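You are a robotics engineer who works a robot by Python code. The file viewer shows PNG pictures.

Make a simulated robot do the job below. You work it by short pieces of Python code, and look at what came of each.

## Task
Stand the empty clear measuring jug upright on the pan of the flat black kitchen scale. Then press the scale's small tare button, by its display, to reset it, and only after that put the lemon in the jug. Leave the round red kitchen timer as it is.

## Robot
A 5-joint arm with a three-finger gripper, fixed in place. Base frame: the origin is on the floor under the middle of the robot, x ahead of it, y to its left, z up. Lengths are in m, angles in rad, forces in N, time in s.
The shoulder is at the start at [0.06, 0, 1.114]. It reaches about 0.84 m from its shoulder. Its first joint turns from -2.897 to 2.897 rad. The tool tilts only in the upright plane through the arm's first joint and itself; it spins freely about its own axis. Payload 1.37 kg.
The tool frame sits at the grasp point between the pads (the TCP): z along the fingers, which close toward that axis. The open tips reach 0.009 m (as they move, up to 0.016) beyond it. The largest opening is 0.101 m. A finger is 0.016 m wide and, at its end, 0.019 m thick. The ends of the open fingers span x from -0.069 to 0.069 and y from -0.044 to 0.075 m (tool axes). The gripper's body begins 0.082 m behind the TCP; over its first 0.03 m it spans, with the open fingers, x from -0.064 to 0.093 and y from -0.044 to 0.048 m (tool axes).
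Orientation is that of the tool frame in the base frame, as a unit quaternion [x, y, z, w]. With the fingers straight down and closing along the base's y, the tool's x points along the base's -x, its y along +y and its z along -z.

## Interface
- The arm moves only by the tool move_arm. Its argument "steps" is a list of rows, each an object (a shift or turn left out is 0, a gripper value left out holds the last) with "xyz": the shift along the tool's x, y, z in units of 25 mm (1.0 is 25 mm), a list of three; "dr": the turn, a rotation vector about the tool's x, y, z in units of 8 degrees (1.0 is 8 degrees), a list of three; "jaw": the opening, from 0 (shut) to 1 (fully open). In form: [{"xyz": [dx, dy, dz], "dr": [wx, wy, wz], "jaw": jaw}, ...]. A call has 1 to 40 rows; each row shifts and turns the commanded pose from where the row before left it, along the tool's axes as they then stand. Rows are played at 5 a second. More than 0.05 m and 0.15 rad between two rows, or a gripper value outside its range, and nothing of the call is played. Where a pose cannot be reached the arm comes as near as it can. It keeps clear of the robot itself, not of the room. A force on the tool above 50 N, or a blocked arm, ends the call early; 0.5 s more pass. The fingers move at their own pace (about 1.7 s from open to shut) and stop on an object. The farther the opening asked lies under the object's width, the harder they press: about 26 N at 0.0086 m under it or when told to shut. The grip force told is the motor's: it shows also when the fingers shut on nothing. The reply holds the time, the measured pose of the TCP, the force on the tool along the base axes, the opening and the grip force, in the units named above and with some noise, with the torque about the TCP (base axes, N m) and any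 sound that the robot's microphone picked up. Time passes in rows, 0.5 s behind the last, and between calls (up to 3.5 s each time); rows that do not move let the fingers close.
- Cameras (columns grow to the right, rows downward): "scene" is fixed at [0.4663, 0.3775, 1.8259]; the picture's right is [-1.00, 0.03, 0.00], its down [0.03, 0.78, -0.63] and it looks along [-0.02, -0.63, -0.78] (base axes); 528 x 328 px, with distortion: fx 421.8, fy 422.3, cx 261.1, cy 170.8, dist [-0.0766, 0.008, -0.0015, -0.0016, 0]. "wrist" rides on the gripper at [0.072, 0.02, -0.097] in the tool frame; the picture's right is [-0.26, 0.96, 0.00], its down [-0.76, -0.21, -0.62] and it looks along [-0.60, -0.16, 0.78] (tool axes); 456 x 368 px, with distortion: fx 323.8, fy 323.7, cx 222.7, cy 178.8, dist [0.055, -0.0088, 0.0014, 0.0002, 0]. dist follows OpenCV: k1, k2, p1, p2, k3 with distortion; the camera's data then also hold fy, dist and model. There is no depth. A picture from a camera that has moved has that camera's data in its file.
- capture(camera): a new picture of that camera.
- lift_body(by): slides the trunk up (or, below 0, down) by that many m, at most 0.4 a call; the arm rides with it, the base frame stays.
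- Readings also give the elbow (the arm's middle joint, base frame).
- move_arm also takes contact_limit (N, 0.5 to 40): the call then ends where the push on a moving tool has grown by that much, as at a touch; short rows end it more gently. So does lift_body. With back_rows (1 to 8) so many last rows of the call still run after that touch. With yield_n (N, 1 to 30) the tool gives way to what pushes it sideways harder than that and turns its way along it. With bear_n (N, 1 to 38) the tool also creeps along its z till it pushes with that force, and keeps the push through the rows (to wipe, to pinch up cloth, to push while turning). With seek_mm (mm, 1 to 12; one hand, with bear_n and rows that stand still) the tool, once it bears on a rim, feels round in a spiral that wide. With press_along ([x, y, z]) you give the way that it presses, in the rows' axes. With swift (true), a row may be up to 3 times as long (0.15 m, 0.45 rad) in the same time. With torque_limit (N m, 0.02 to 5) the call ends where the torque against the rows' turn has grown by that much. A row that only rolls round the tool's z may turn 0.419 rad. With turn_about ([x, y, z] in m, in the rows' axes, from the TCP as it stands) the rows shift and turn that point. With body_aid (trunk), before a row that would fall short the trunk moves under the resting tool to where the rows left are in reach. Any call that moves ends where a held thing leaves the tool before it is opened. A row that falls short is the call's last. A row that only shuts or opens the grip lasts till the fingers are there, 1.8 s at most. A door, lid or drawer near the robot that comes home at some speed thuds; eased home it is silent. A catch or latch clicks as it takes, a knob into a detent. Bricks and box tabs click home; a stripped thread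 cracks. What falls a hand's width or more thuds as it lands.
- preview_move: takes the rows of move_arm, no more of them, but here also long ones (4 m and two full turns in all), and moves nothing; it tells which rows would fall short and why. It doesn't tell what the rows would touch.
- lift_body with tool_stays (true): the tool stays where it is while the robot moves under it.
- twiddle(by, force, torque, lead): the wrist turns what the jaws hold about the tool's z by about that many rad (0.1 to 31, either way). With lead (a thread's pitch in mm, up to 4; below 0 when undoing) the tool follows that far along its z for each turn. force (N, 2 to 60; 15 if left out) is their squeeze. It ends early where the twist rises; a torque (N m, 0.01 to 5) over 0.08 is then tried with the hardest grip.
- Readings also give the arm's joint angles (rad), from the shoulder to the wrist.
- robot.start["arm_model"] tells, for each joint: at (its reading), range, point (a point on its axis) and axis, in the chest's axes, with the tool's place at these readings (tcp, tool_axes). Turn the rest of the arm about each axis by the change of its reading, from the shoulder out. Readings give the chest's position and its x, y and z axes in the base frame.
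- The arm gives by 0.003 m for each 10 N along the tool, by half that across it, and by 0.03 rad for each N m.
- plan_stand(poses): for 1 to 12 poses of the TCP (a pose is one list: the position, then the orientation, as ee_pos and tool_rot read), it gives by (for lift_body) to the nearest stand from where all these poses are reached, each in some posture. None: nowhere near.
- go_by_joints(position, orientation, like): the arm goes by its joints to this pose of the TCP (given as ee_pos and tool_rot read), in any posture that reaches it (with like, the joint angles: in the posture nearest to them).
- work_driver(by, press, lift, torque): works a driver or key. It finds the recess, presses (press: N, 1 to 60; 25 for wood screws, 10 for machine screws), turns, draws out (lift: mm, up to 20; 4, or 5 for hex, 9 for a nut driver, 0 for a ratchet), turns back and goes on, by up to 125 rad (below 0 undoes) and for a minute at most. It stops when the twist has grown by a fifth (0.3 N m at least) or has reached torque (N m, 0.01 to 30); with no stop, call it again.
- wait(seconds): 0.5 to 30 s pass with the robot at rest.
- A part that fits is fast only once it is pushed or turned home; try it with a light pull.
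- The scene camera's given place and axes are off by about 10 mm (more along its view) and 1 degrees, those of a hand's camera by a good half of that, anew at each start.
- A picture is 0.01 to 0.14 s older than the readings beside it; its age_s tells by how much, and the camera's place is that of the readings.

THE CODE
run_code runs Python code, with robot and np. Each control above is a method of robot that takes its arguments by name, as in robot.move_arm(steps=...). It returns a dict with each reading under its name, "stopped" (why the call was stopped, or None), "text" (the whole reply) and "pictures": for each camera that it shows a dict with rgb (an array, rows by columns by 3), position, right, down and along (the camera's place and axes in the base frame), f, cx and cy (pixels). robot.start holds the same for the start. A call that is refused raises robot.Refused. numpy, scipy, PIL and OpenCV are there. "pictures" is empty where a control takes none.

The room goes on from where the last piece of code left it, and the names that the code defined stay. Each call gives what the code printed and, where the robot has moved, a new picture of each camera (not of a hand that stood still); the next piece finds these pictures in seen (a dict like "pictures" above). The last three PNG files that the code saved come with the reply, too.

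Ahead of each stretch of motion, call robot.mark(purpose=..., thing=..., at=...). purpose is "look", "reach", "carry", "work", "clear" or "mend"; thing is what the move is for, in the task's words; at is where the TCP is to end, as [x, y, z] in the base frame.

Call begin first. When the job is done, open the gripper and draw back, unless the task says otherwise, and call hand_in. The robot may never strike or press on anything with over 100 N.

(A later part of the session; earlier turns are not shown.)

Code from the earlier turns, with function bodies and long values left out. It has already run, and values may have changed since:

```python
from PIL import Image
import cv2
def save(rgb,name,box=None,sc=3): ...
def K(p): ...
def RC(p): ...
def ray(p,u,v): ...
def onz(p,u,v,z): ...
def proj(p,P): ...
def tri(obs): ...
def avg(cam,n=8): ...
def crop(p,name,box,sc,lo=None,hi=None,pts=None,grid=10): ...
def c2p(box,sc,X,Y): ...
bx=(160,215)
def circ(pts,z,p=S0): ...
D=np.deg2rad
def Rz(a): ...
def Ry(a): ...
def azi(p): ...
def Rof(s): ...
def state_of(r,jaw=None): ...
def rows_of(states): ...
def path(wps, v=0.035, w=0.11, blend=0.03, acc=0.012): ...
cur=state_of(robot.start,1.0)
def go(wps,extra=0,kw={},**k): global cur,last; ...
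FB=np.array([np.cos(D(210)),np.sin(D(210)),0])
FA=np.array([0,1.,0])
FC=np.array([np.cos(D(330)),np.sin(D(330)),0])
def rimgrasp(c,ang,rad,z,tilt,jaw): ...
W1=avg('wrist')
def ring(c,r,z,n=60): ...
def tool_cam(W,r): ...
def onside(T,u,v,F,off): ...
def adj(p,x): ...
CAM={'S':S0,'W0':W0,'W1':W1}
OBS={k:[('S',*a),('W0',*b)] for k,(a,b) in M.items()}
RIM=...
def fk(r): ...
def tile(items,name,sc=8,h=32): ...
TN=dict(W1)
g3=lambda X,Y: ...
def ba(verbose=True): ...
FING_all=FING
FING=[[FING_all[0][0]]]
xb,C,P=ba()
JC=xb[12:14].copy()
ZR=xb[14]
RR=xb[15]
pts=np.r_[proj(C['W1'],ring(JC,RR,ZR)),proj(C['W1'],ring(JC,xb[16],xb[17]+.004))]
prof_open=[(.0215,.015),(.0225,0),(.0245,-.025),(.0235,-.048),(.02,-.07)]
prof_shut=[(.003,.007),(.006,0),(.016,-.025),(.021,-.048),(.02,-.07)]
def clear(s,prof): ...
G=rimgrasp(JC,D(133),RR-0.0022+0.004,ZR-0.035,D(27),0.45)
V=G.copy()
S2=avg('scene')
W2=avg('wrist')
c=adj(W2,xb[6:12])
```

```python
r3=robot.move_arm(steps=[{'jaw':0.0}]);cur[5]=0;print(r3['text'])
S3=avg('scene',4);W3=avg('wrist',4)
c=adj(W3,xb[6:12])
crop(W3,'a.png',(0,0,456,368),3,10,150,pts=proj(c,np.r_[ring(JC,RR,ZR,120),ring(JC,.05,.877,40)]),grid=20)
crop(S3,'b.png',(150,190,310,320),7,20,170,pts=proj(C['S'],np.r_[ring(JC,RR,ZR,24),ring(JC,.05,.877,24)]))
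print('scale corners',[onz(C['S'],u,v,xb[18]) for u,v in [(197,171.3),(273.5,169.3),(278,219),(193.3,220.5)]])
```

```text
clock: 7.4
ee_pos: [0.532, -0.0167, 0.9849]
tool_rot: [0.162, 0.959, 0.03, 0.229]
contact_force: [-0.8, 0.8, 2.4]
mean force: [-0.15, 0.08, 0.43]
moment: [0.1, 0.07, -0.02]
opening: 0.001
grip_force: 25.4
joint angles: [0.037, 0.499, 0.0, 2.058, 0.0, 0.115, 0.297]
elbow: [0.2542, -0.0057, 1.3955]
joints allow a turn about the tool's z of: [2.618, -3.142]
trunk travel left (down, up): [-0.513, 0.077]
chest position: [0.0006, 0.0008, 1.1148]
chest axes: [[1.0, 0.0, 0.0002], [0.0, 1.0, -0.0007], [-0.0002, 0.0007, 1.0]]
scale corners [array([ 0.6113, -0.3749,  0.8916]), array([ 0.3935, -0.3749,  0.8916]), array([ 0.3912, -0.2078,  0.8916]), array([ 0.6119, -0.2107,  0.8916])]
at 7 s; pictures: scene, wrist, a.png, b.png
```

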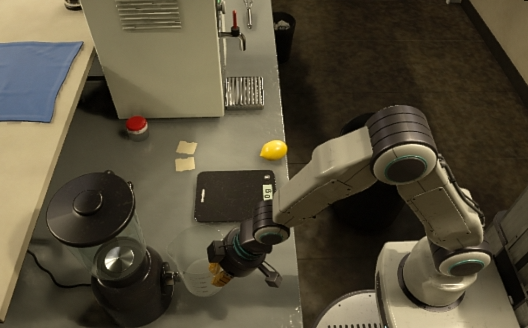

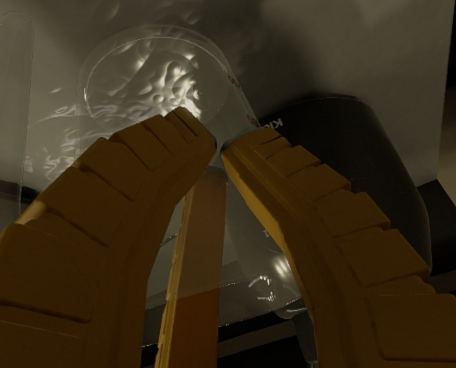

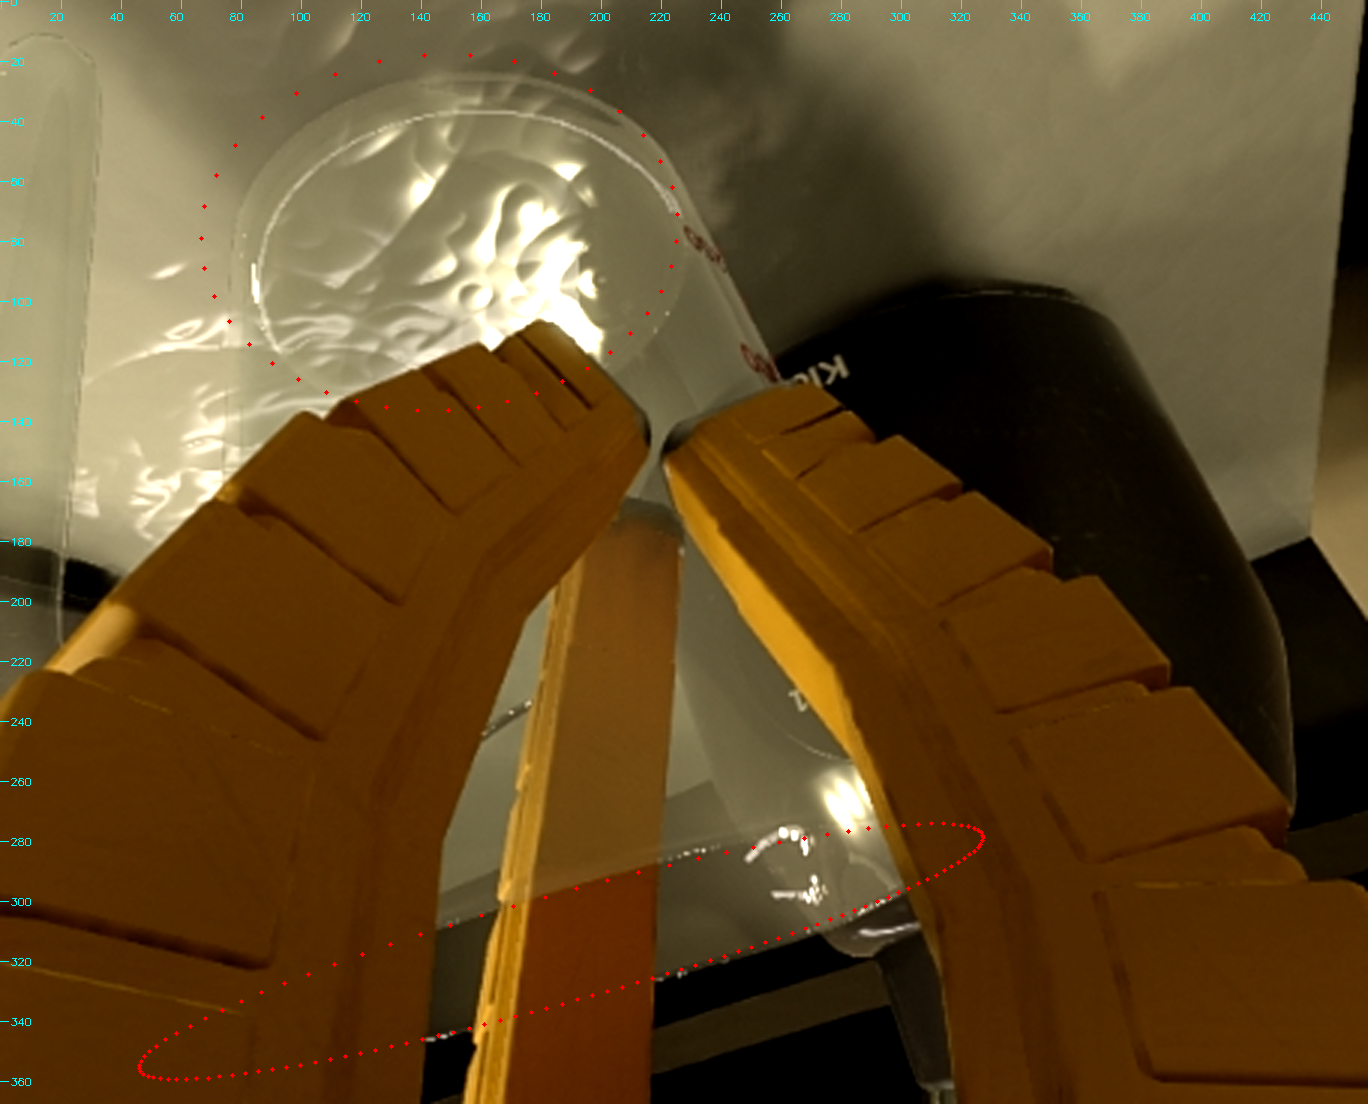

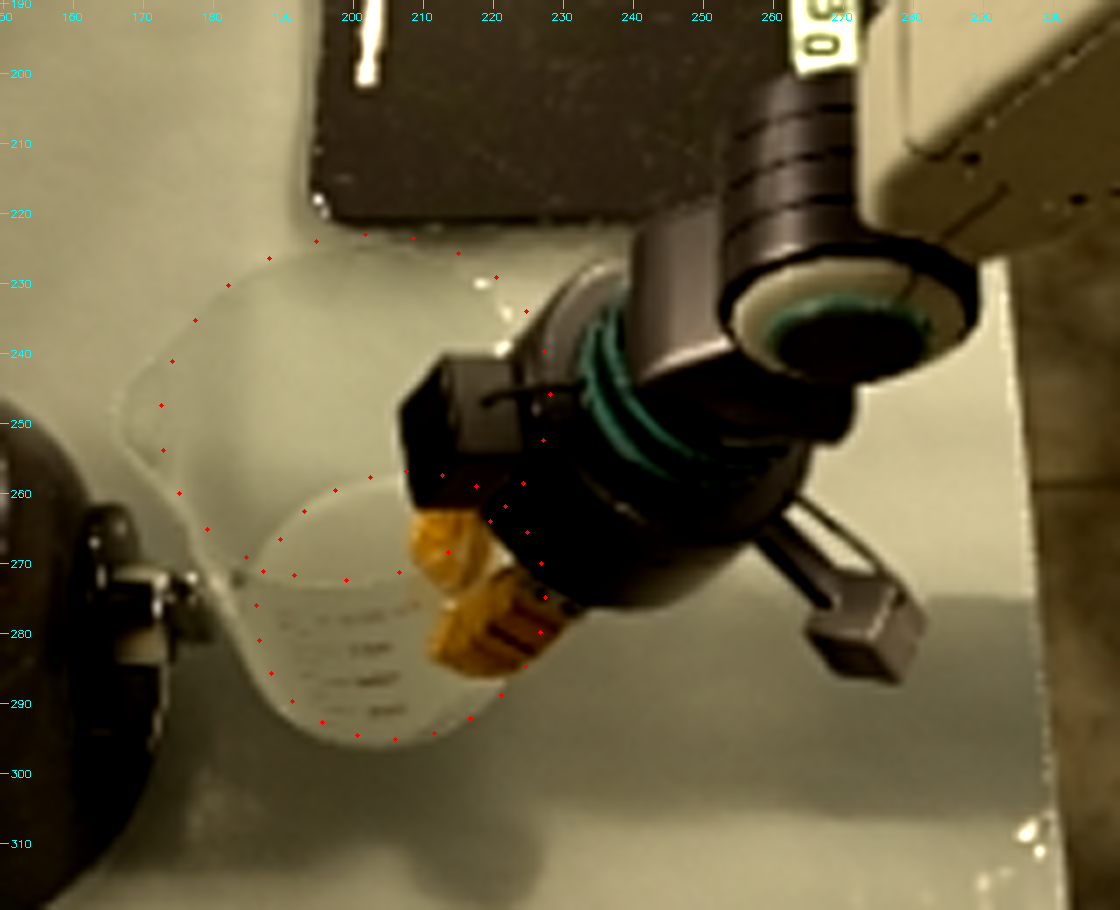

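```python
off=np.array([.578,-.060,0])-np.r_[G[:2],0]
tgt=np.array([.528,-.290,0]);p=tgt-off
for i in range(20): p=tgt-Rz(azi(p)-azi(G))@off
PL=cur.copy();PL[:2]=p[:2];PL[2]=G[2]+.0155
U=cur.copy();U[:3]+=[-.008,-.008,.06]
H=PL.copy();H[2]=G[2]+.065
H2=PL.copy();H2[2]+=.022
print(PL)
pv=robot.preview_move(steps=rows_of(path([cur,U,H,H2],v=.025,acc=.006)))['text'];print(pv)
assert 'every row' in pv
robot.mark(purpose='carry',thing='clear measuring jug',at=PL[:3].round(4).tolist())
r4=go([U,H,H2],v=.024,acc=.005,blend=.035,extra=2)
S4=avg('scene');W4=avg('wrist')
c=adj(W4,xb[6:12]);dz=H2[2]-G[2]
crop(W4,'a.png',(0,0,456,368),3,10,170,pts=proj(c,np.r_[ring(tgt,RR,ZR+dz,120),ring(tgt,.05,.877+dz,40)]),grid=20)
crop(S4,'b.png',(170,100,330,240),7,10,190,pts=proj(C['S'],np.r_[ring(tgt,RR,ZR+dz,24),ring(tgt,.05,.877+dz,24)]))
```

```text
[ 0.5034 -0.2307  1.0016  0.4712 -0.293   0.    ]
every row is in reach
18 rows
 clock: 11.7
ee_pos: [0.5037, -0.2302, 1.0219]
tool_rot: [0.367, 0.901, -0.021, 0.232]
contact_force: [0.0, 0.5, -0.7]
mean force: [0.05, -0.25, -1.76]
moment: [0.09, 0.0, 0.01]
opening: 0.0
grip_force: 24.7
joint angles: [0.478, 0.48, 0.0, 1.902, 0.0, 0.29, 0.295]
elbow: [0.2264, -0.0859, 1.398]
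joints allow a turn about the tool's z of: [2.618, -3.316]
trunk travel left (down, up): [-0.513, 0.077]
chest position: [-0.0007, 0.0009, 1.1147]
chest axes: [[1.0, 0.0, 0.0], [0.0, 1.0, -0.0001], [0.0, 0.0001, 1.0]]
cmd [ 0.5034 -0.2307  1.0236  0.4712 -0.293   0.    ] 
meas [ 0.5037 -0.2302  1.0219  0.47   -0.2954  0.    ]
at 12 s; pictures: scene, wrist, a.png, b.png
```

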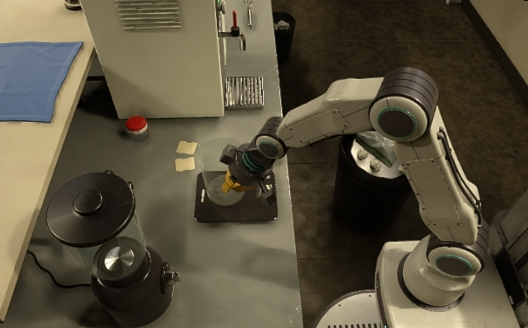

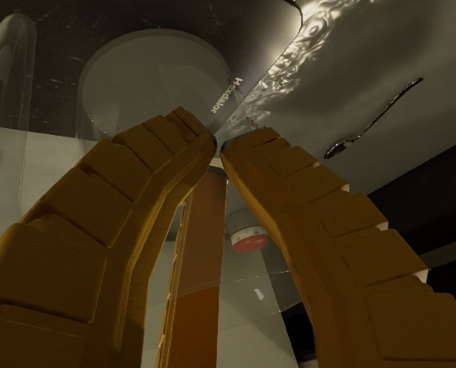

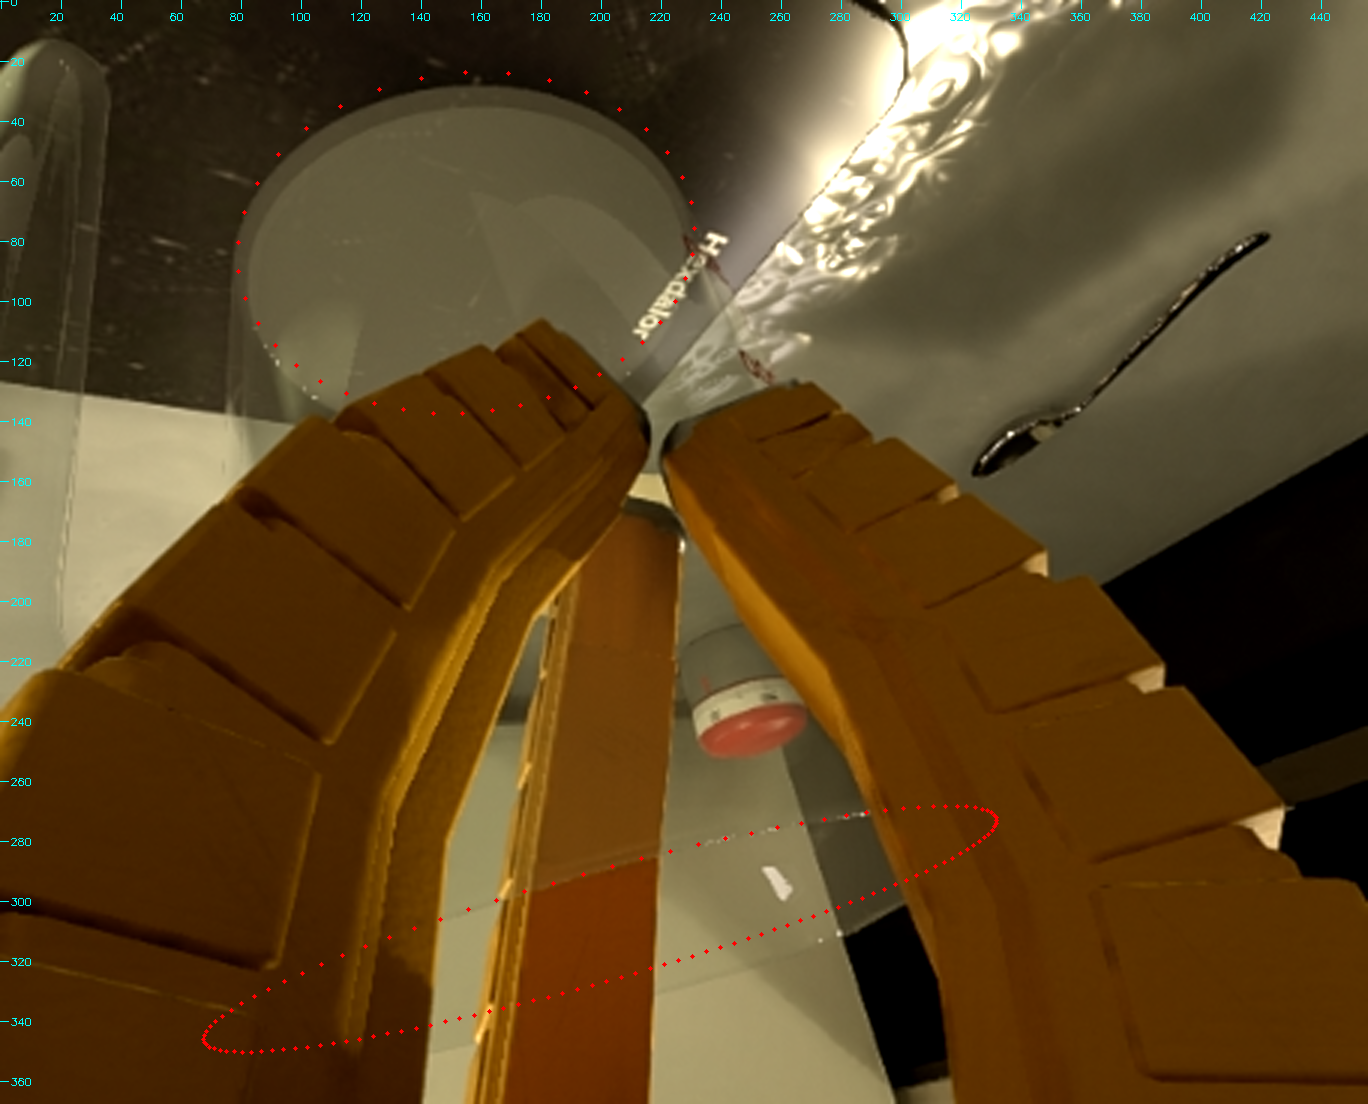

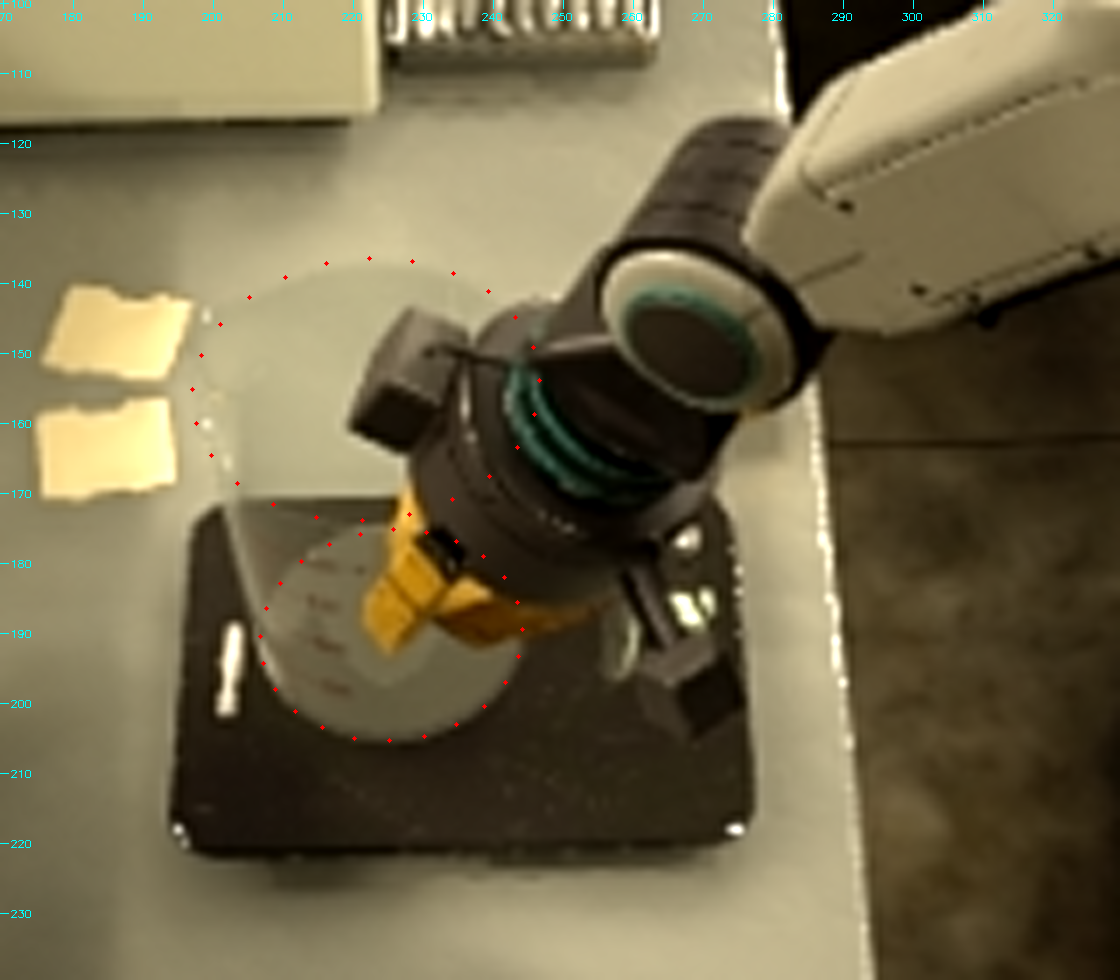

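```python
def line(to,steps,kw={}):
    global cur,last
    t=np.r_[0,np.cumsum(steps)]/np.sum(steps); st=np.array([cur+(to-cur)*a for a in t])
    last=robot.move_arm(steps=rows_of(st),**kw);print(last['text'])
    cur=st[-1].copy() if last['stopped'] is None else state_of(last,st[-1][5])
    print('stopped',last['stopped'],'\ncmd',cur,'\nmeas',state_of(last)); return last
T=cur.copy();T[2]=0.9975
r5=line(T,[4,5,5,3,2,1.5,1.5,1.5,1.3,1.3],kw=dict(contact_limit=3.0))
S5=avg('scene',4)
crop(S5,'b.png',(170,100,330,240),7,10,190,pts=proj(C['S'],np.r_[ring(tgt,.05,.892,24)]))
```

```text
clock: 13.9
ee_pos: [0.5041, -0.2291, 1.0019]
tool_rot: [0.367, 0.901, -0.021, 0.232]
contact_force: [0.0, 1.3, 0.4]
moment: [0.08, 0.05, -0.01]
opening: 0.0
grip_force: 25.2
joint angles: [0.476, 0.518, 0.0, 1.922, 0.0, 0.23, 0.295]
elbow: [0.2373, -0.0902, 1.3883]
joints allow a turn about the tool's z of: [2.618, -3.316]
trunk travel left (down, up): [-0.514, 0.076]
chest position: [-0.0008, 0.001, 1.1147]
chest axes: [[1.0, 0.0, 0.0001], [0.0, 1.0, -0.0002], [-0.0001, 0.0002, 1.0]]
stopped in row 8: the force on the tool changed by as much as was asked; the commanded pose now lies on the row's line, as far along as the tool got
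stopped stopped in row 8: the force on the tool changed by as much as was asked; the commanded pose now lies on the row's line, as far along as the tool got 
cmd [ 0.5041 -0.2291  1.0019  0.47   -0.2975  0.    ] 
meas [ 0.5041 -0.2291  1.0019  0.47   -0.2975  0.    ]
at 14 s; pictures: scene, wrist, b.png
```

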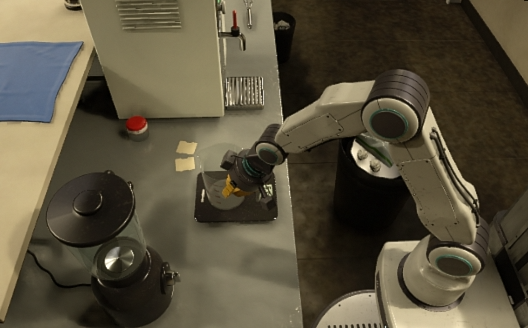

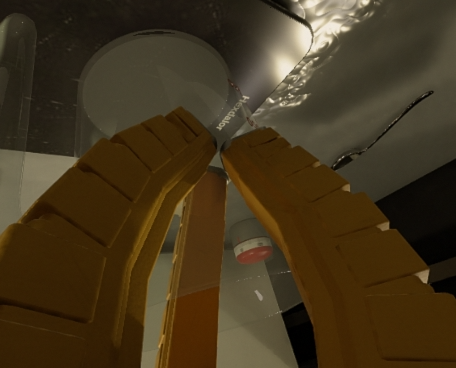

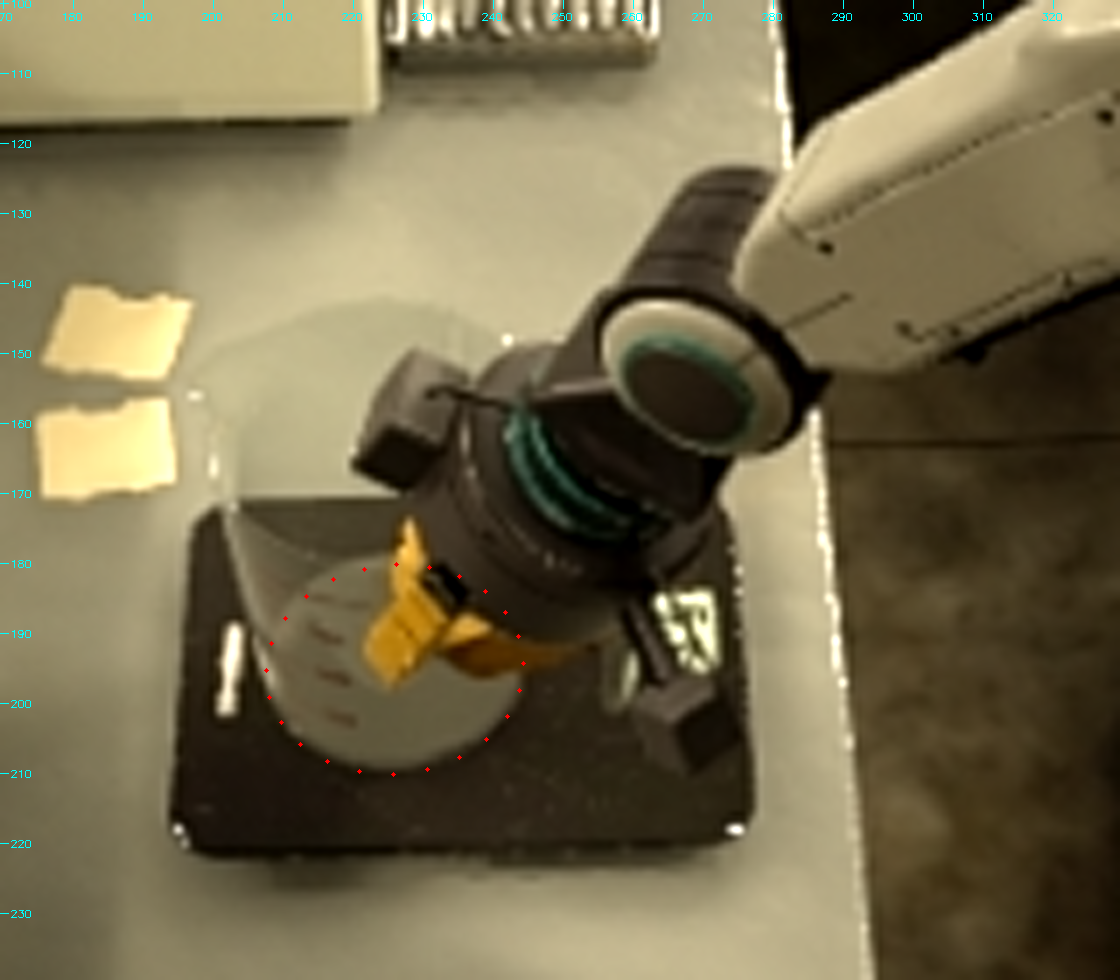

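```python
TA=adj(TN,xb[6:12])
for nm,F,sg,pp in [('shut C outer',FC,1,[(545,322),(485,345),(425,375),(308,415),(220,502)]),('shut A outer',FA,-1,[(810,383),(900,438),(960,492),(1095,578),(1185,688)]),
  ('shut C inner',FC,-1,[(648,445),(628,500),(535,612),(447,835)]),('shut A inner',FA,1,[(665,460),(680,510),(850,765),(942,990)]),
  ('45 C outer',FC,1,[(392,197),(322,235),(270,283),(165,360),(0,590)]),('45 A outer',FA,-1,[(985,342),(1070,413),(1130,483),(1225,585),(1300,715)]),('open A outer',FA,-1,[(1355,322)])]:
    print(nm,np.array([onside(TA,*g3(*q),F,sg*.0075) for q in pp]).round(4).tolist())
JS=np.array([.5295,-.289]);ZS=xb[18];ZRS=ZS+.145;HA=D(155)
def grip_pts(op):
    pts=[]
    for F in(FA,FB,FC):
        n=np.cross([0,0,1],F)
        for z in np.linspace(.015,-.08,12):
            t=(z+.08)/.095; ri=.021+(op/2+.002-.021)*t**1.6
            for r in(ri,ri+.025):
                for w in(-.009,.009): pts.append(F*r+[0,0,z]+w*n)
    for z in(-.082,-.11,-.14): pts+=list(ring((0,0),.045,z,16))
    for z in(-.082,-.125):
        for w in(-.015,.015): pts.append(FB*.068+[0,0,z]+w*np.cross([0,0,1],FB))
    for dx in(-.02,.02):
        for dy in(-.02,.02):
            for dz in(-.025,.012): pts.append(np.array([.077+dx,.021+dy,-.097+dz]))
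    return np.array(pts)
def jug_pts():
    pts=[ring(JS,.05+.01*t,ZS+.145*t,48) for t in np.linspace(0,1,15)]
    h=np.array([np.cos(HA),np.sin(HA),0]);n=np.cross([0,0,1],h);c=np.r_[JS,0]
    pts.append([c+h*r+n*w+[0,0,ZRS-.008] for r in np.linspace(.06,.103,8) for w in(-.01,.01)])
    pts.append([c+h*.104+n*w+[0,0,z] for z in np.linspace(ZS+.03,ZRS-.01,14) for w in(-.01,.01)])
    pts.append([c-h*.073+[0,0,ZRS]])
    return np.concatenate(pts)
from scipy.spatial import cKDTree
def gaps(st):
    kd=cKDTree(jug_pts());return [int(1e3*kd.query(s[:3]+grip_pts(s[5]*.101)@Rof(s).T)[0].min()) for s in st]
BT=P['button'].copy()
TIP=FC*.018+[0,0,.012]
def press_pose(B,tilt=D(24),roll=D(-17)):
    s=np.array([*B,tilt,roll,0.])
    for i in range(10): s[:3]=B-Rof(s)@TIP
    return s
PB=press_pose(BT);print(PB)
c0=cur.copy();c0[5]=.42
U=c0.copy();U[:3]+=[-.003,.006,.092]
O=PB.copy();O[:3]=[.385,-.345,1.09];O[5]=.1
O2=PB.copy();O2[:3]=[.398,-.355,.99]
PP=PB.copy();PP[2]+=.028
st=path([c0,U,O,O2,PP],v=.03,acc=.008,blend=[.028,.045,.03]);print(st,gaps(st))
print(robot.preview_move(steps=rows_of(st))['text'])
```

```text
shut C outer [[0.0235, 0.0146], [0.0298, 0.0], [0.0344, -0.0123], [0.0414, -0.0276], [0.0435, -0.0407]]
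shut A outer [[0.0233, 0.0151], [0.0312, -0.001], [0.0348, -0.0126], [0.0423, -0.0281], [0.0441, -0.0411]]
shut C inner [[-0.0073, 0.0385], [-0.0036, 0.0201], [0.009, -0.0129], [0.0141, -0.0434]]
shut A inner [[0.0006, 0.0291], [0.0027, 0.0159], [0.0187, -0.0311], [0.0222, -0.0531]]
45 C outer [[0.0445, 0.0136], [0.0478, -0.0033], [0.0487, -0.0156], [0.0509, -0.0317], [0.0498, -0.0541]]
45 A outer [[0.0442, 0.0147], [0.0481, -0.0036], [0.0492, -0.0167], [0.0509, -0.0316], [0.0499, -0.045]]
open A outer [[0.0768, 0.0009]]
[ 0.4248 -0.3524  0.9125  0.4189 -0.2967  0.    ]
[[ 0.5041 -0.2291  1.0019  0.47   -0.2975  0.42  ]
 [ 0.5039 -0.2288  1.0072  0.47   -0.2975  0.42  ]
 [ 0.5035 -0.2279  1.0201  0.47   -0.2975  0.42  ]
 [ 0.5028 -0.2266  1.0405  0.47   -0.2975  0.42  ]
 [ 0.5019 -0.2248  1.0685  0.47   -0.2975  0.4199]
 [ 0.4913 -0.2336  1.0913  0.4657 -0.2974  0.3929]
 [ 0.4718 -0.2539  1.0929  0.4571 -0.2973  0.3391]
 [ 0.4522 -0.2745  1.0923  0.4485 -0.2972  0.2851]
 [ 0.4325 -0.2951  1.0916  0.4398 -0.297   0.231 ]
 [ 0.4129 -0.3157  1.0908  0.4312 -0.2969  0.1768]
 [ 0.3958 -0.3358  1.0816  0.4231 -0.2968  0.1178]
 [ 0.3899 -0.3476  1.0572  0.4191 -0.2967  0.0688]
 [ 0.3929 -0.3511  1.0291  0.4189 -0.2967  0.0391]
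 [ 0.3976 -0.3535  1.0012  0.4189 -0.2967  0.0137]
 [ 0.4067 -0.354   0.9747  0.4189 -0.2967  0.001 ]
 [ 0.4161 -0.3533  0.9565  0.4189 -0.2967  0.    ]
 [ 0.4223 -0.3527  0.9452  0.4189 -0.2967  0.    ]
 [ 0.4248 -0.3524  0.9405  0.4189 -0.2967  0.    ]] [3, 2, 6, 10, 15, 30, 31, 32, 43, 49, 57, 60, 57, 51, 37, 28, 23, 21]
every row is in reach
at 14 s; pictures: scene, wrist
```

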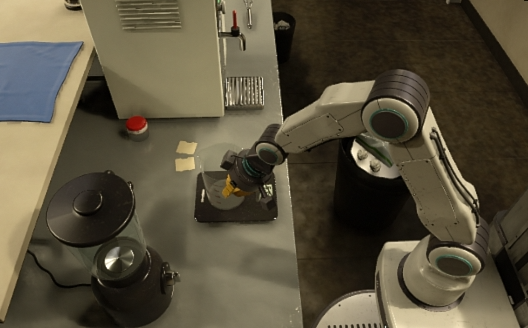

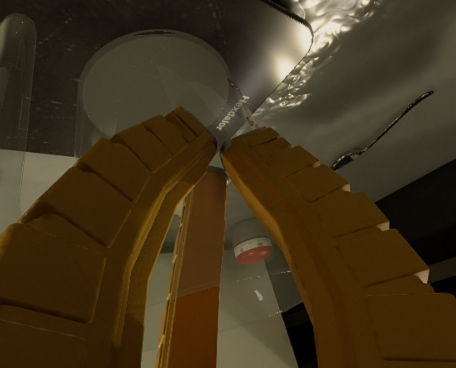

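```python
TIP=FC*.022+[0,0,.015]
PB=press_pose(BT);PP=PB.copy();PP[2]+=.026
U=cur.copy();U[5]=.42;U[:3]+=[-.002,.003,.086]
robot.mark(purpose='clear',thing='clear measuring jug',at=U[:3].round(4).tolist())
c0=cur.copy();c0[5]=.42
st=path([c0,U],v=.022,acc=.007)
r6=robot.move_arm(steps=[{'jaw':.42}]+rows_of(st));print(r6['text']);cur=st[-1].copy()
S6=avg('scene',4);W6=avg('wrist',4)
assert r6['stopped'] is None
crop(S6,'a.png',(170,100,330,240),6,10,190,pts=proj(C['S'],np.r_[ring(JS,.05,.892,24)]))
```

```text
clock: 17.0
ee_pos: [0.5022, -0.2264, 1.0883]
tool_rot: [0.367, 0.901, -0.02, 0.232]
contact_force: [0.1, -0.3, -0.5]
moment: [-0.02, -0.02, -0.03]
opening: 0.0412
grip_force: 3.5
joint angles: [0.475, 0.367, 0.0, 1.805, 0.0, 0.501, 0.298]
elbow: [0.1964, -0.0691, 1.4181]
joints allow a turn about the tool's z of: [2.618, -3.316]
trunk travel left (down, up): [-0.514, 0.076]
chest position: [-0.0009, 0.001, 1.1147]
chest axes: [[1.0, 0.0, 0.0002], [0.0, 1.0, -0.0002], [-0.0002, 0.0002, 1.0]]
at 17 s; pictures: scene, wrist, a.png
```

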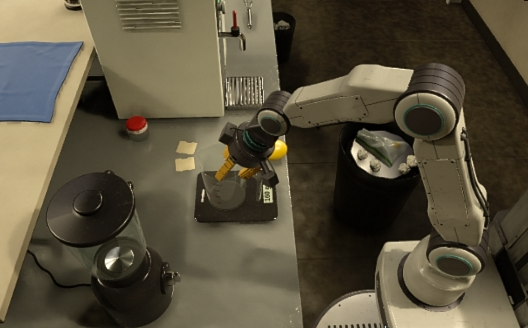

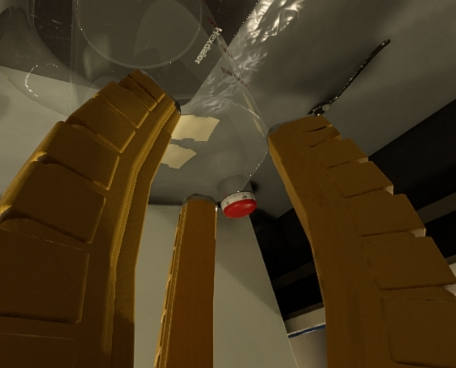

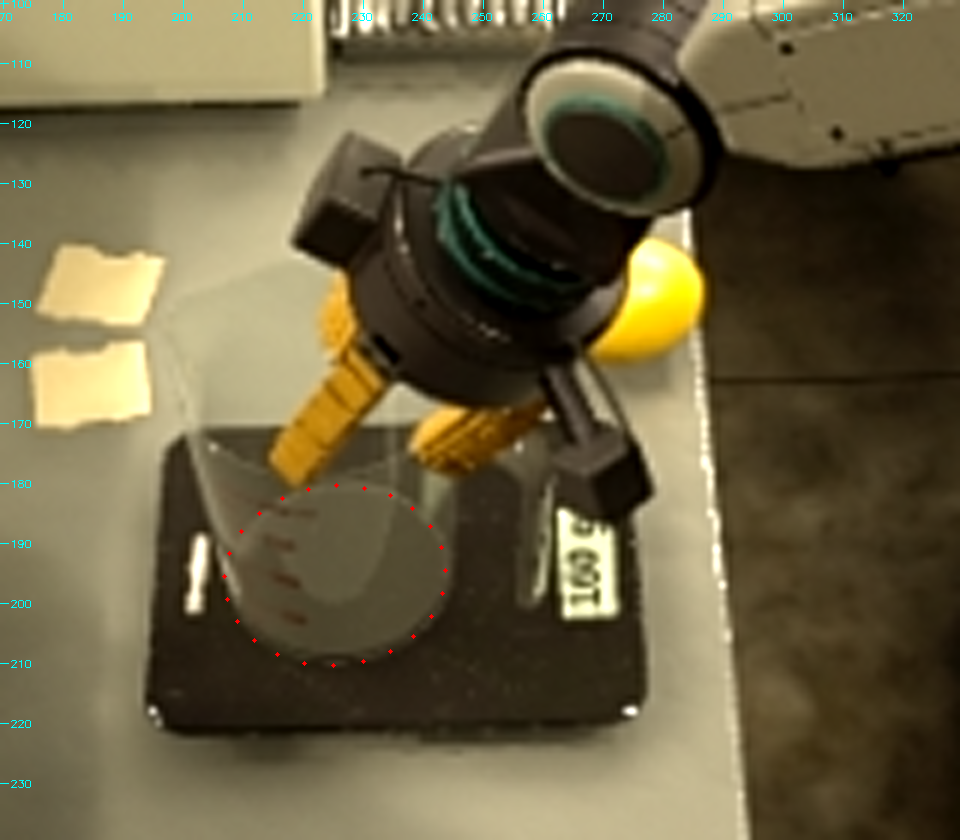

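```python
JS=np.array([.5285,-.290])
print('handle',onz(C['S'],259,200,.935),onz(C['S'],260,172,1.015))
PB=press_pose(BT,D(23),D(-17));PP=PB.copy();PP[2]+=.026
U=cur.copy();U[:3]+=[-.02,-.018,.006];U[5]=.36
O=PB.copy();O[:3]=[.402,-.340,1.085];O[5]=.05
O2=PB.copy();O2[:3]=[.410,-.354,.99]
st=path([cur,U,O,O2,PP],v=.03,acc=.008,blend=[.02,.055,.03]);g=gaps(st);print(g,gaps([PB]))
assert min(g)>=14
robot.mark(purpose='reach',thing='tare button',at=PB[:3].round(4).tolist())
r7=go([U,O,O2,PP],v=.03,acc=.008,blend=[.02,.055,.03])
S7=avg('scene');W7=avg('wrist')
c=adj(W7,xb[6:12])
crop(W7,'a.png',(0,0,456,368),3,0,190,pts=proj(c,np.r_[ring(BT,.008,BT[2],12),[P[k] for k in P]]),grid=20)
crop(S7,'b.png',(170,100,330,240),7,10,190)
```

```text
handle [ 0.4398 -0.2397  0.935 ] [ 0.4365 -0.2678  1.015 ]
[30, 30, 30, 31, 31, 39, 39, 42, 43, 39, 32, 23, 19, 18] [18]
13 rows
 clock: 20.2
ee_pos: [0.4284, -0.3555, 0.9424]
tool_rot: [0.498, 0.843, -0.046, 0.195]
contact_force: [0.2, 0.2, 0.1]
moment: [-0.03, -0.01, 0.01]
opening: 0.0
grip_force: 22.3
joint angles: [0.768, 0.684, 0.0, 1.85, 0.0, 0.204, 0.3]
elbow: [0.2342, -0.1677, 1.3546]
joints allow a turn about the tool's z of: [2.618, -3.316]
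trunk travel left (down, up): [-0.514, 0.076]
chest position: [-0.0009, 0.0006, 1.1147]
chest axes: [[1.0, 0.0, 0.0002], [0.0, 1.0, 0.0002], [-0.0002, -0.0002, 1.0]]
cmd [ 0.4274 -0.3537  0.9426  0.4014 -0.2967  0.    ] 
meas [ 0.4284 -0.3555  0.9424  0.4037 -0.3005  0.    ]
at 20 s; pictures: scene, wrist, a.png, b.png
```

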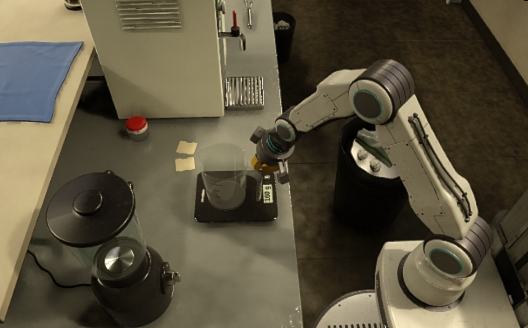

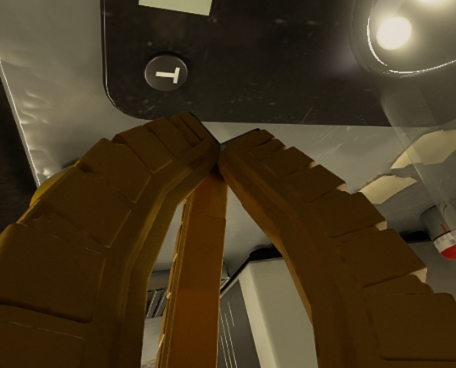

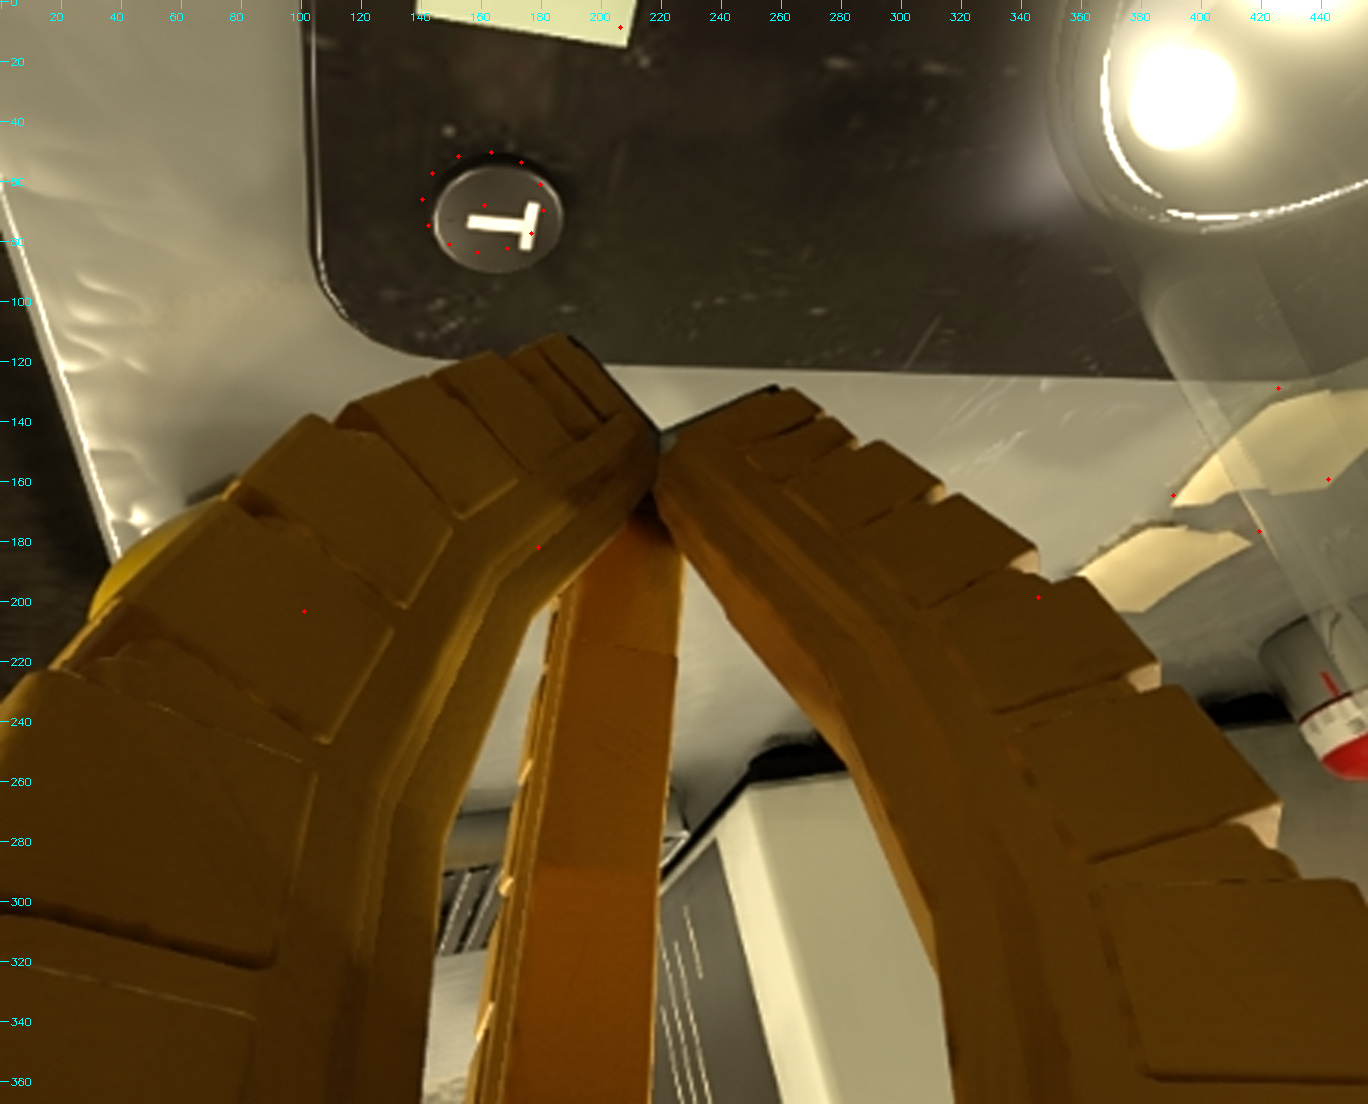

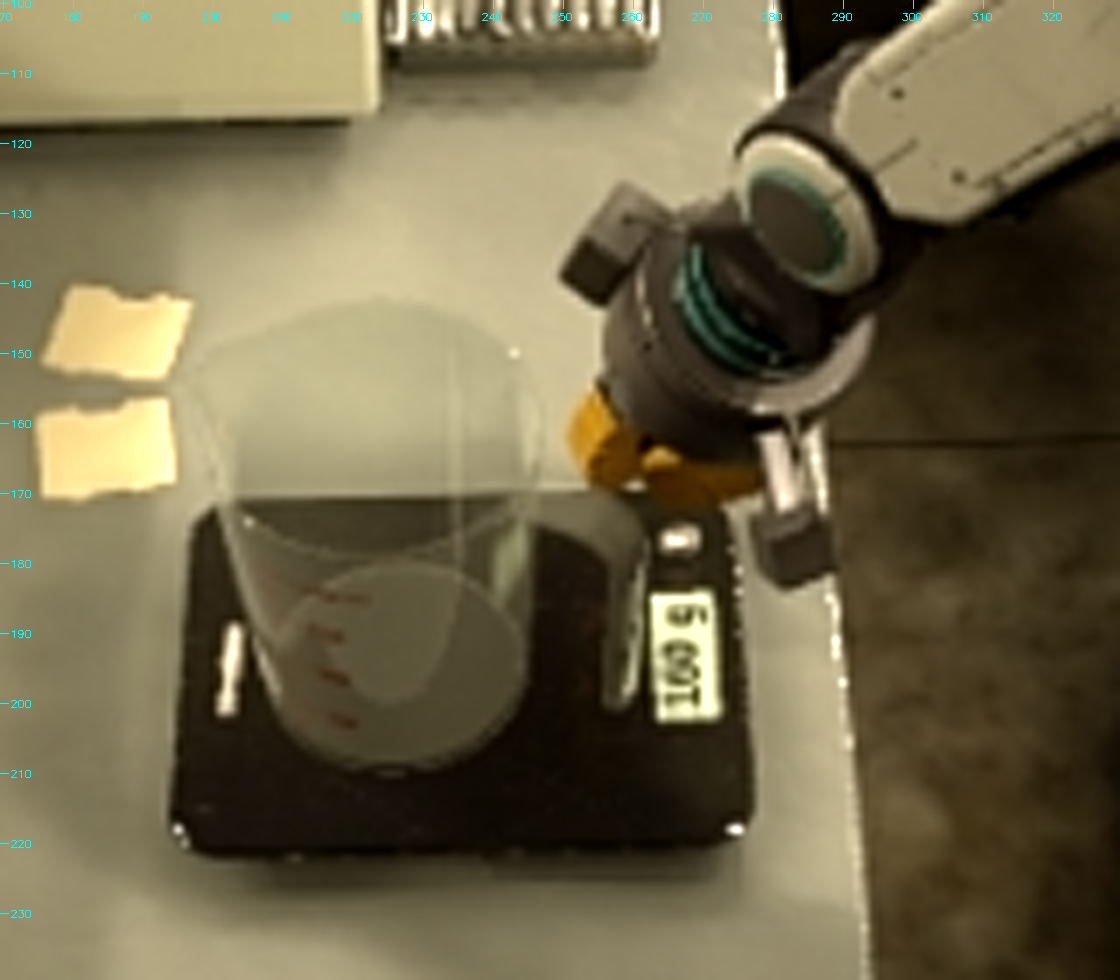

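```python
CAM.update(W7=W7,W4=W4,W2=W2)
OBS['button'].append(('W7',*g3(498.5,219)))
OBS['disp_a'].append(('W7',*g3(415.5,13)));OBS['disp_b'].append(('W7',*g3(627.5,49)))
OBS['t6'].append(('W7',*g3(1171,505)));OBS['t5'].append(('W7',*g3(1252,542)))
OBS['spoonend'].append(('W4',*g3(1268,236)))
RIM+=[('W2',*g3(*q)) for q in [(430,934),(613,880),(700,857),(410,1041),(680,970),(835,915),(920,883)]]
xb,C,P=ba()
for z in(.891,.894,.897): print(z,onz(C['W7'],*g3(498.5,219),z))
TA=adj(TN,xb[6:12])
print(onside(TA,*g3(566,335),FC,.0075),onside(TA,*g3(794,388),FA,-.0075))
```

```text
cost 13.823612991696958 scene [ 0.0028  0.0025 -0.002   0.0005  0.0083  0.0007] wrist [ 0.0005 -0.0007  0.0046  0.0048  0.0083  0.003 ] [0.002  0.0025 0.0026 0.0031 0.0041 0.0037]
jug cx cy zr rr rb, counter, scale [ 0.5716 -0.0639  1.0201  0.0598  0.0471  0.8761  0.8905] [0.0018 0.0019 0.0032 0.0005 0.0008 0.0039 0.0039]
[0.0468 0.0107 0.0075 0.0559 0.0452 0.0336] [ 0.2162 -0.1632  0.2945 -0.1624 -0.5641  0.0106 -0.317   0.3624 -0.0267
  0.3221]
disp_a [ 0.4018 -0.3253  0.8905] [0.0017 0.0021 0.0039]
disp_b [ 0.4268 -0.3256  0.8905] [0.0017 0.0021 0.0039]
disp_c [ 0.4264 -0.2639  0.8905] [0.0018 0.0022 0.0039]
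disp_d [ 0.4011 -0.2638  0.8905] [0.0018 0.0022 0.0039]
button [ 0.4138 -0.3501  0.8929] [0.0017 0.0026 0.0042]
lemon [ 0.388  -0.4433  0.9005] [0.0028 0.003  0.0054]
ltip [ 0.4307 -0.4224  0.9012] [0.0029 0.0029 0.0052]
t1 [ 0.6208 -0.4002  0.8762] [0.0031 0.0031 0.0039]
t2 [ 0.6747 -0.3943  0.8761] [0.0033 0.0032 0.0039]
t3 [ 0.6814 -0.4396  0.876 ] [0.0034 0.0033 0.0039]
t4 [ 0.619  -0.5033  0.8761] [0.0033 0.0034 0.0039]
t5 [ 0.6808 -0.4688  0.8761] [0.0032 0.0033 0.0039]
t6 [ 0.6268 -0.4462  0.8762] [0.0029 0.0031 0.0039]
spoonend [ 0.8029 -0.2166  0.8754] [0.0048 0.0029 0.0044]
0.891 [ 0.4142 -0.3515  0.891 ]
0.894 [ 0.4136 -0.3492  0.894 ]
0.897 [ 0.4129 -0.3468  0.897 ]
[0.0234 0.0128] [0.019  0.0173]
at 20 s; pictures: none, as the robot has not moved
```

```python
BT=P['button'].copy();TIP=FC*.020+[0,0,.015]
PB=press_pose(BT,D(23),D(-17));print(PB)
cur[:3]=(cur[:3]+np.array(r7['ee_pos']))/2
zs=[cur[2]-.004,cur[2]-.009,cur[2]-.014,cur[2]-.0185]
zs+=list(np.arange(zs[-1]-.0025,PB[2]-.0105,-.0015))
st=[cur.copy()]
for i,z in enumerate(zs):
    s=cur+(PB-cur)*min(1,(i+1)/4);s[2]=z;st.append(s)
for dz in(.005,.010,.010):
    s=st[-1].copy();s[2]+=dz;st.append(s)
robot.mark(purpose='work',thing='tare button',at=PB[:3].round(4).tolist())
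r8=robot.move_arm(steps=rows_of(st),contact_limit=6.0,back_rows=3);print(r8['text']);print(np.round(zs,4))
cur=state_of(r8,0.)
S8=avg('scene');W8=avg('wrist')
crop(S8,'b.png',(170,100,330,240),7,10,190)
```

```text
[ 0.4256 -0.3552  0.9143  0.4014 -0.2967  0.    ]
clock: 23.9
ee_pos: [0.4245, -0.3572, 0.9414]
tool_rot: [0.499, 0.843, -0.047, 0.194]
contact_force: [-0.4, -0.3, 0.4]
moment: [-0.02, 0.0, 0.01]
opening: 0.0
grip_force: 22.3
joint angles: [0.771, 0.682, 0.0, 1.859, 0.0, 0.197, 0.297]
elbow: [0.2334, -0.1669, 1.3567]
joints allow a turn about the tool's z of: [2.618, -3.316]
a touch in row 12; it went on from row 17
trunk travel left (down, up): [-0.514, 0.076]
chest position: [-0.001, 0.0006, 1.1147]
chest axes: [[1.0, 0.0, 0.0002], [0.0, 1.0, 0.0002], [-0.0002, -0.0002, 1.0]]
heard: click
[0.9385 0.9335 0.9285 0.924  0.9215 0.92   0.9185 0.917  0.9155 0.914
 0.9125 0.911  0.9095 0.908  0.9065 0.905 ]
at 24 s; pictures: scene, wrist, b.png
```

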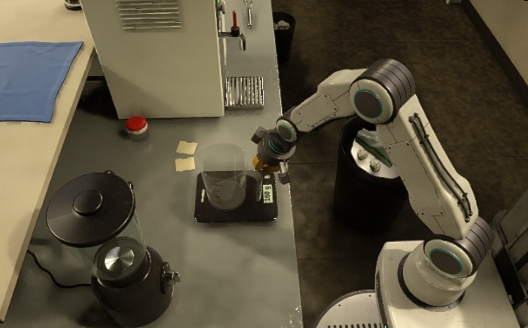

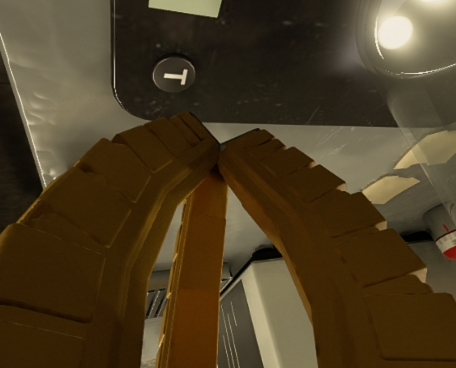

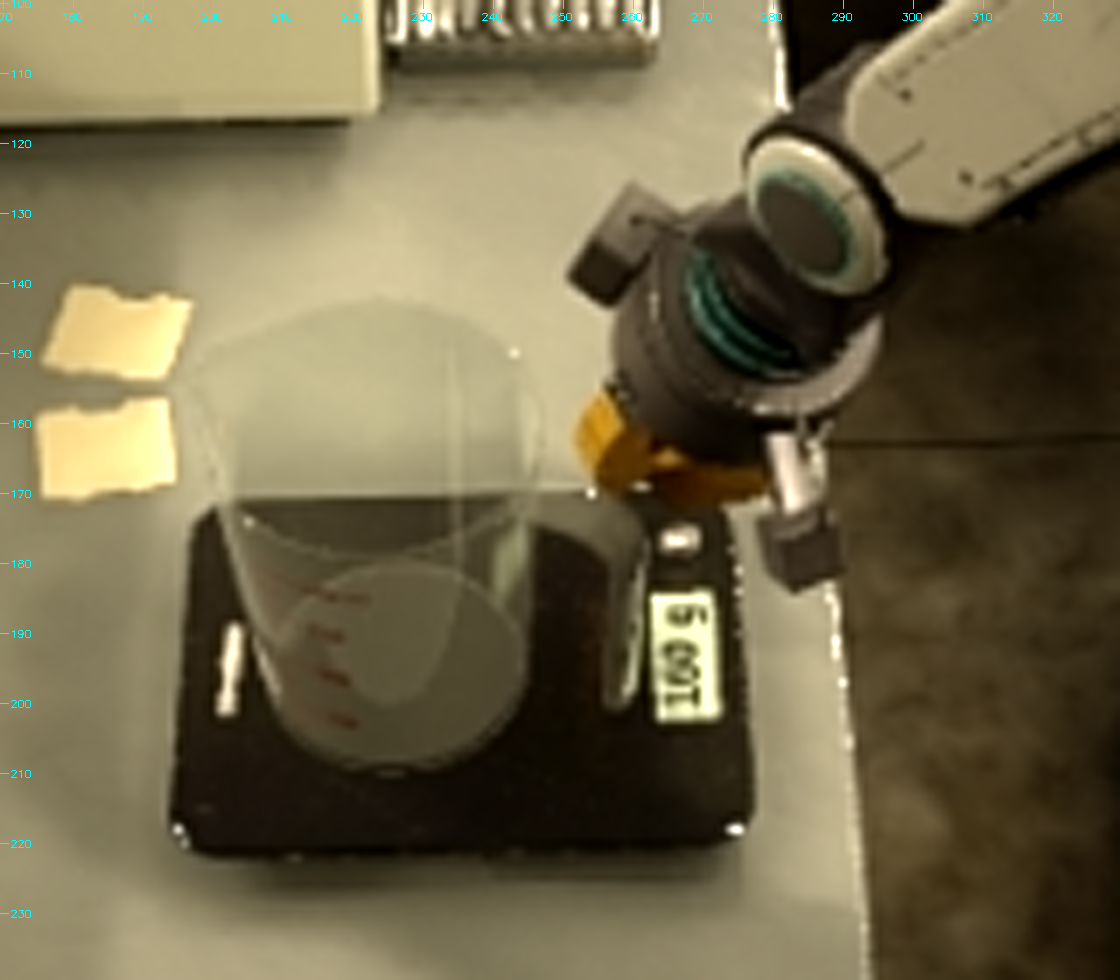

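```python
def disp(p,name):
    a=p.get('flt',p['rgb']).astype(np.float32)[172:210,256:280]
    a=cv2.resize(a,None,fx=14,fy=18,interpolation=cv2.INTER_CUBIC).clip(0,255).astype(np.uint8)
    Image.fromarray(np.rot90(a,-1)).save(name)
disp(avg('scene',4),'a.png')
r=robot.wait(seconds=1.0);print(r['text'])
disp(avg('scene',4),'b.png')
```

```text
clock: 24.9
ee_pos: [0.4244, -0.3574, 0.9412]
tool_rot: [0.499, 0.843, -0.047, 0.194]
contact_force: [0.4, 0.8, -0.3]
mean force: [0.15, 0.1, 0.09]
moment: [0.02, 0.02, 0.01]
opening: 0.0
grip_force: 22.2
joint angles: [0.771, 0.682, 0.0, 1.859, 0.0, 0.197, 0.297]
elbow: [0.233, -0.1705, 1.356]
trunk travel left (down, up): [-0.514, 0.076]
chest position: [-0.0009, 0.0006, 1.1147]
chest axes: [[1.0, 0.0, 0.0002], [0.0, 1.0, 0.0002], [-0.0002, -0.0002, 1.0]]
at 25 s; pictures: scene, wrist, a.png, b.png
```

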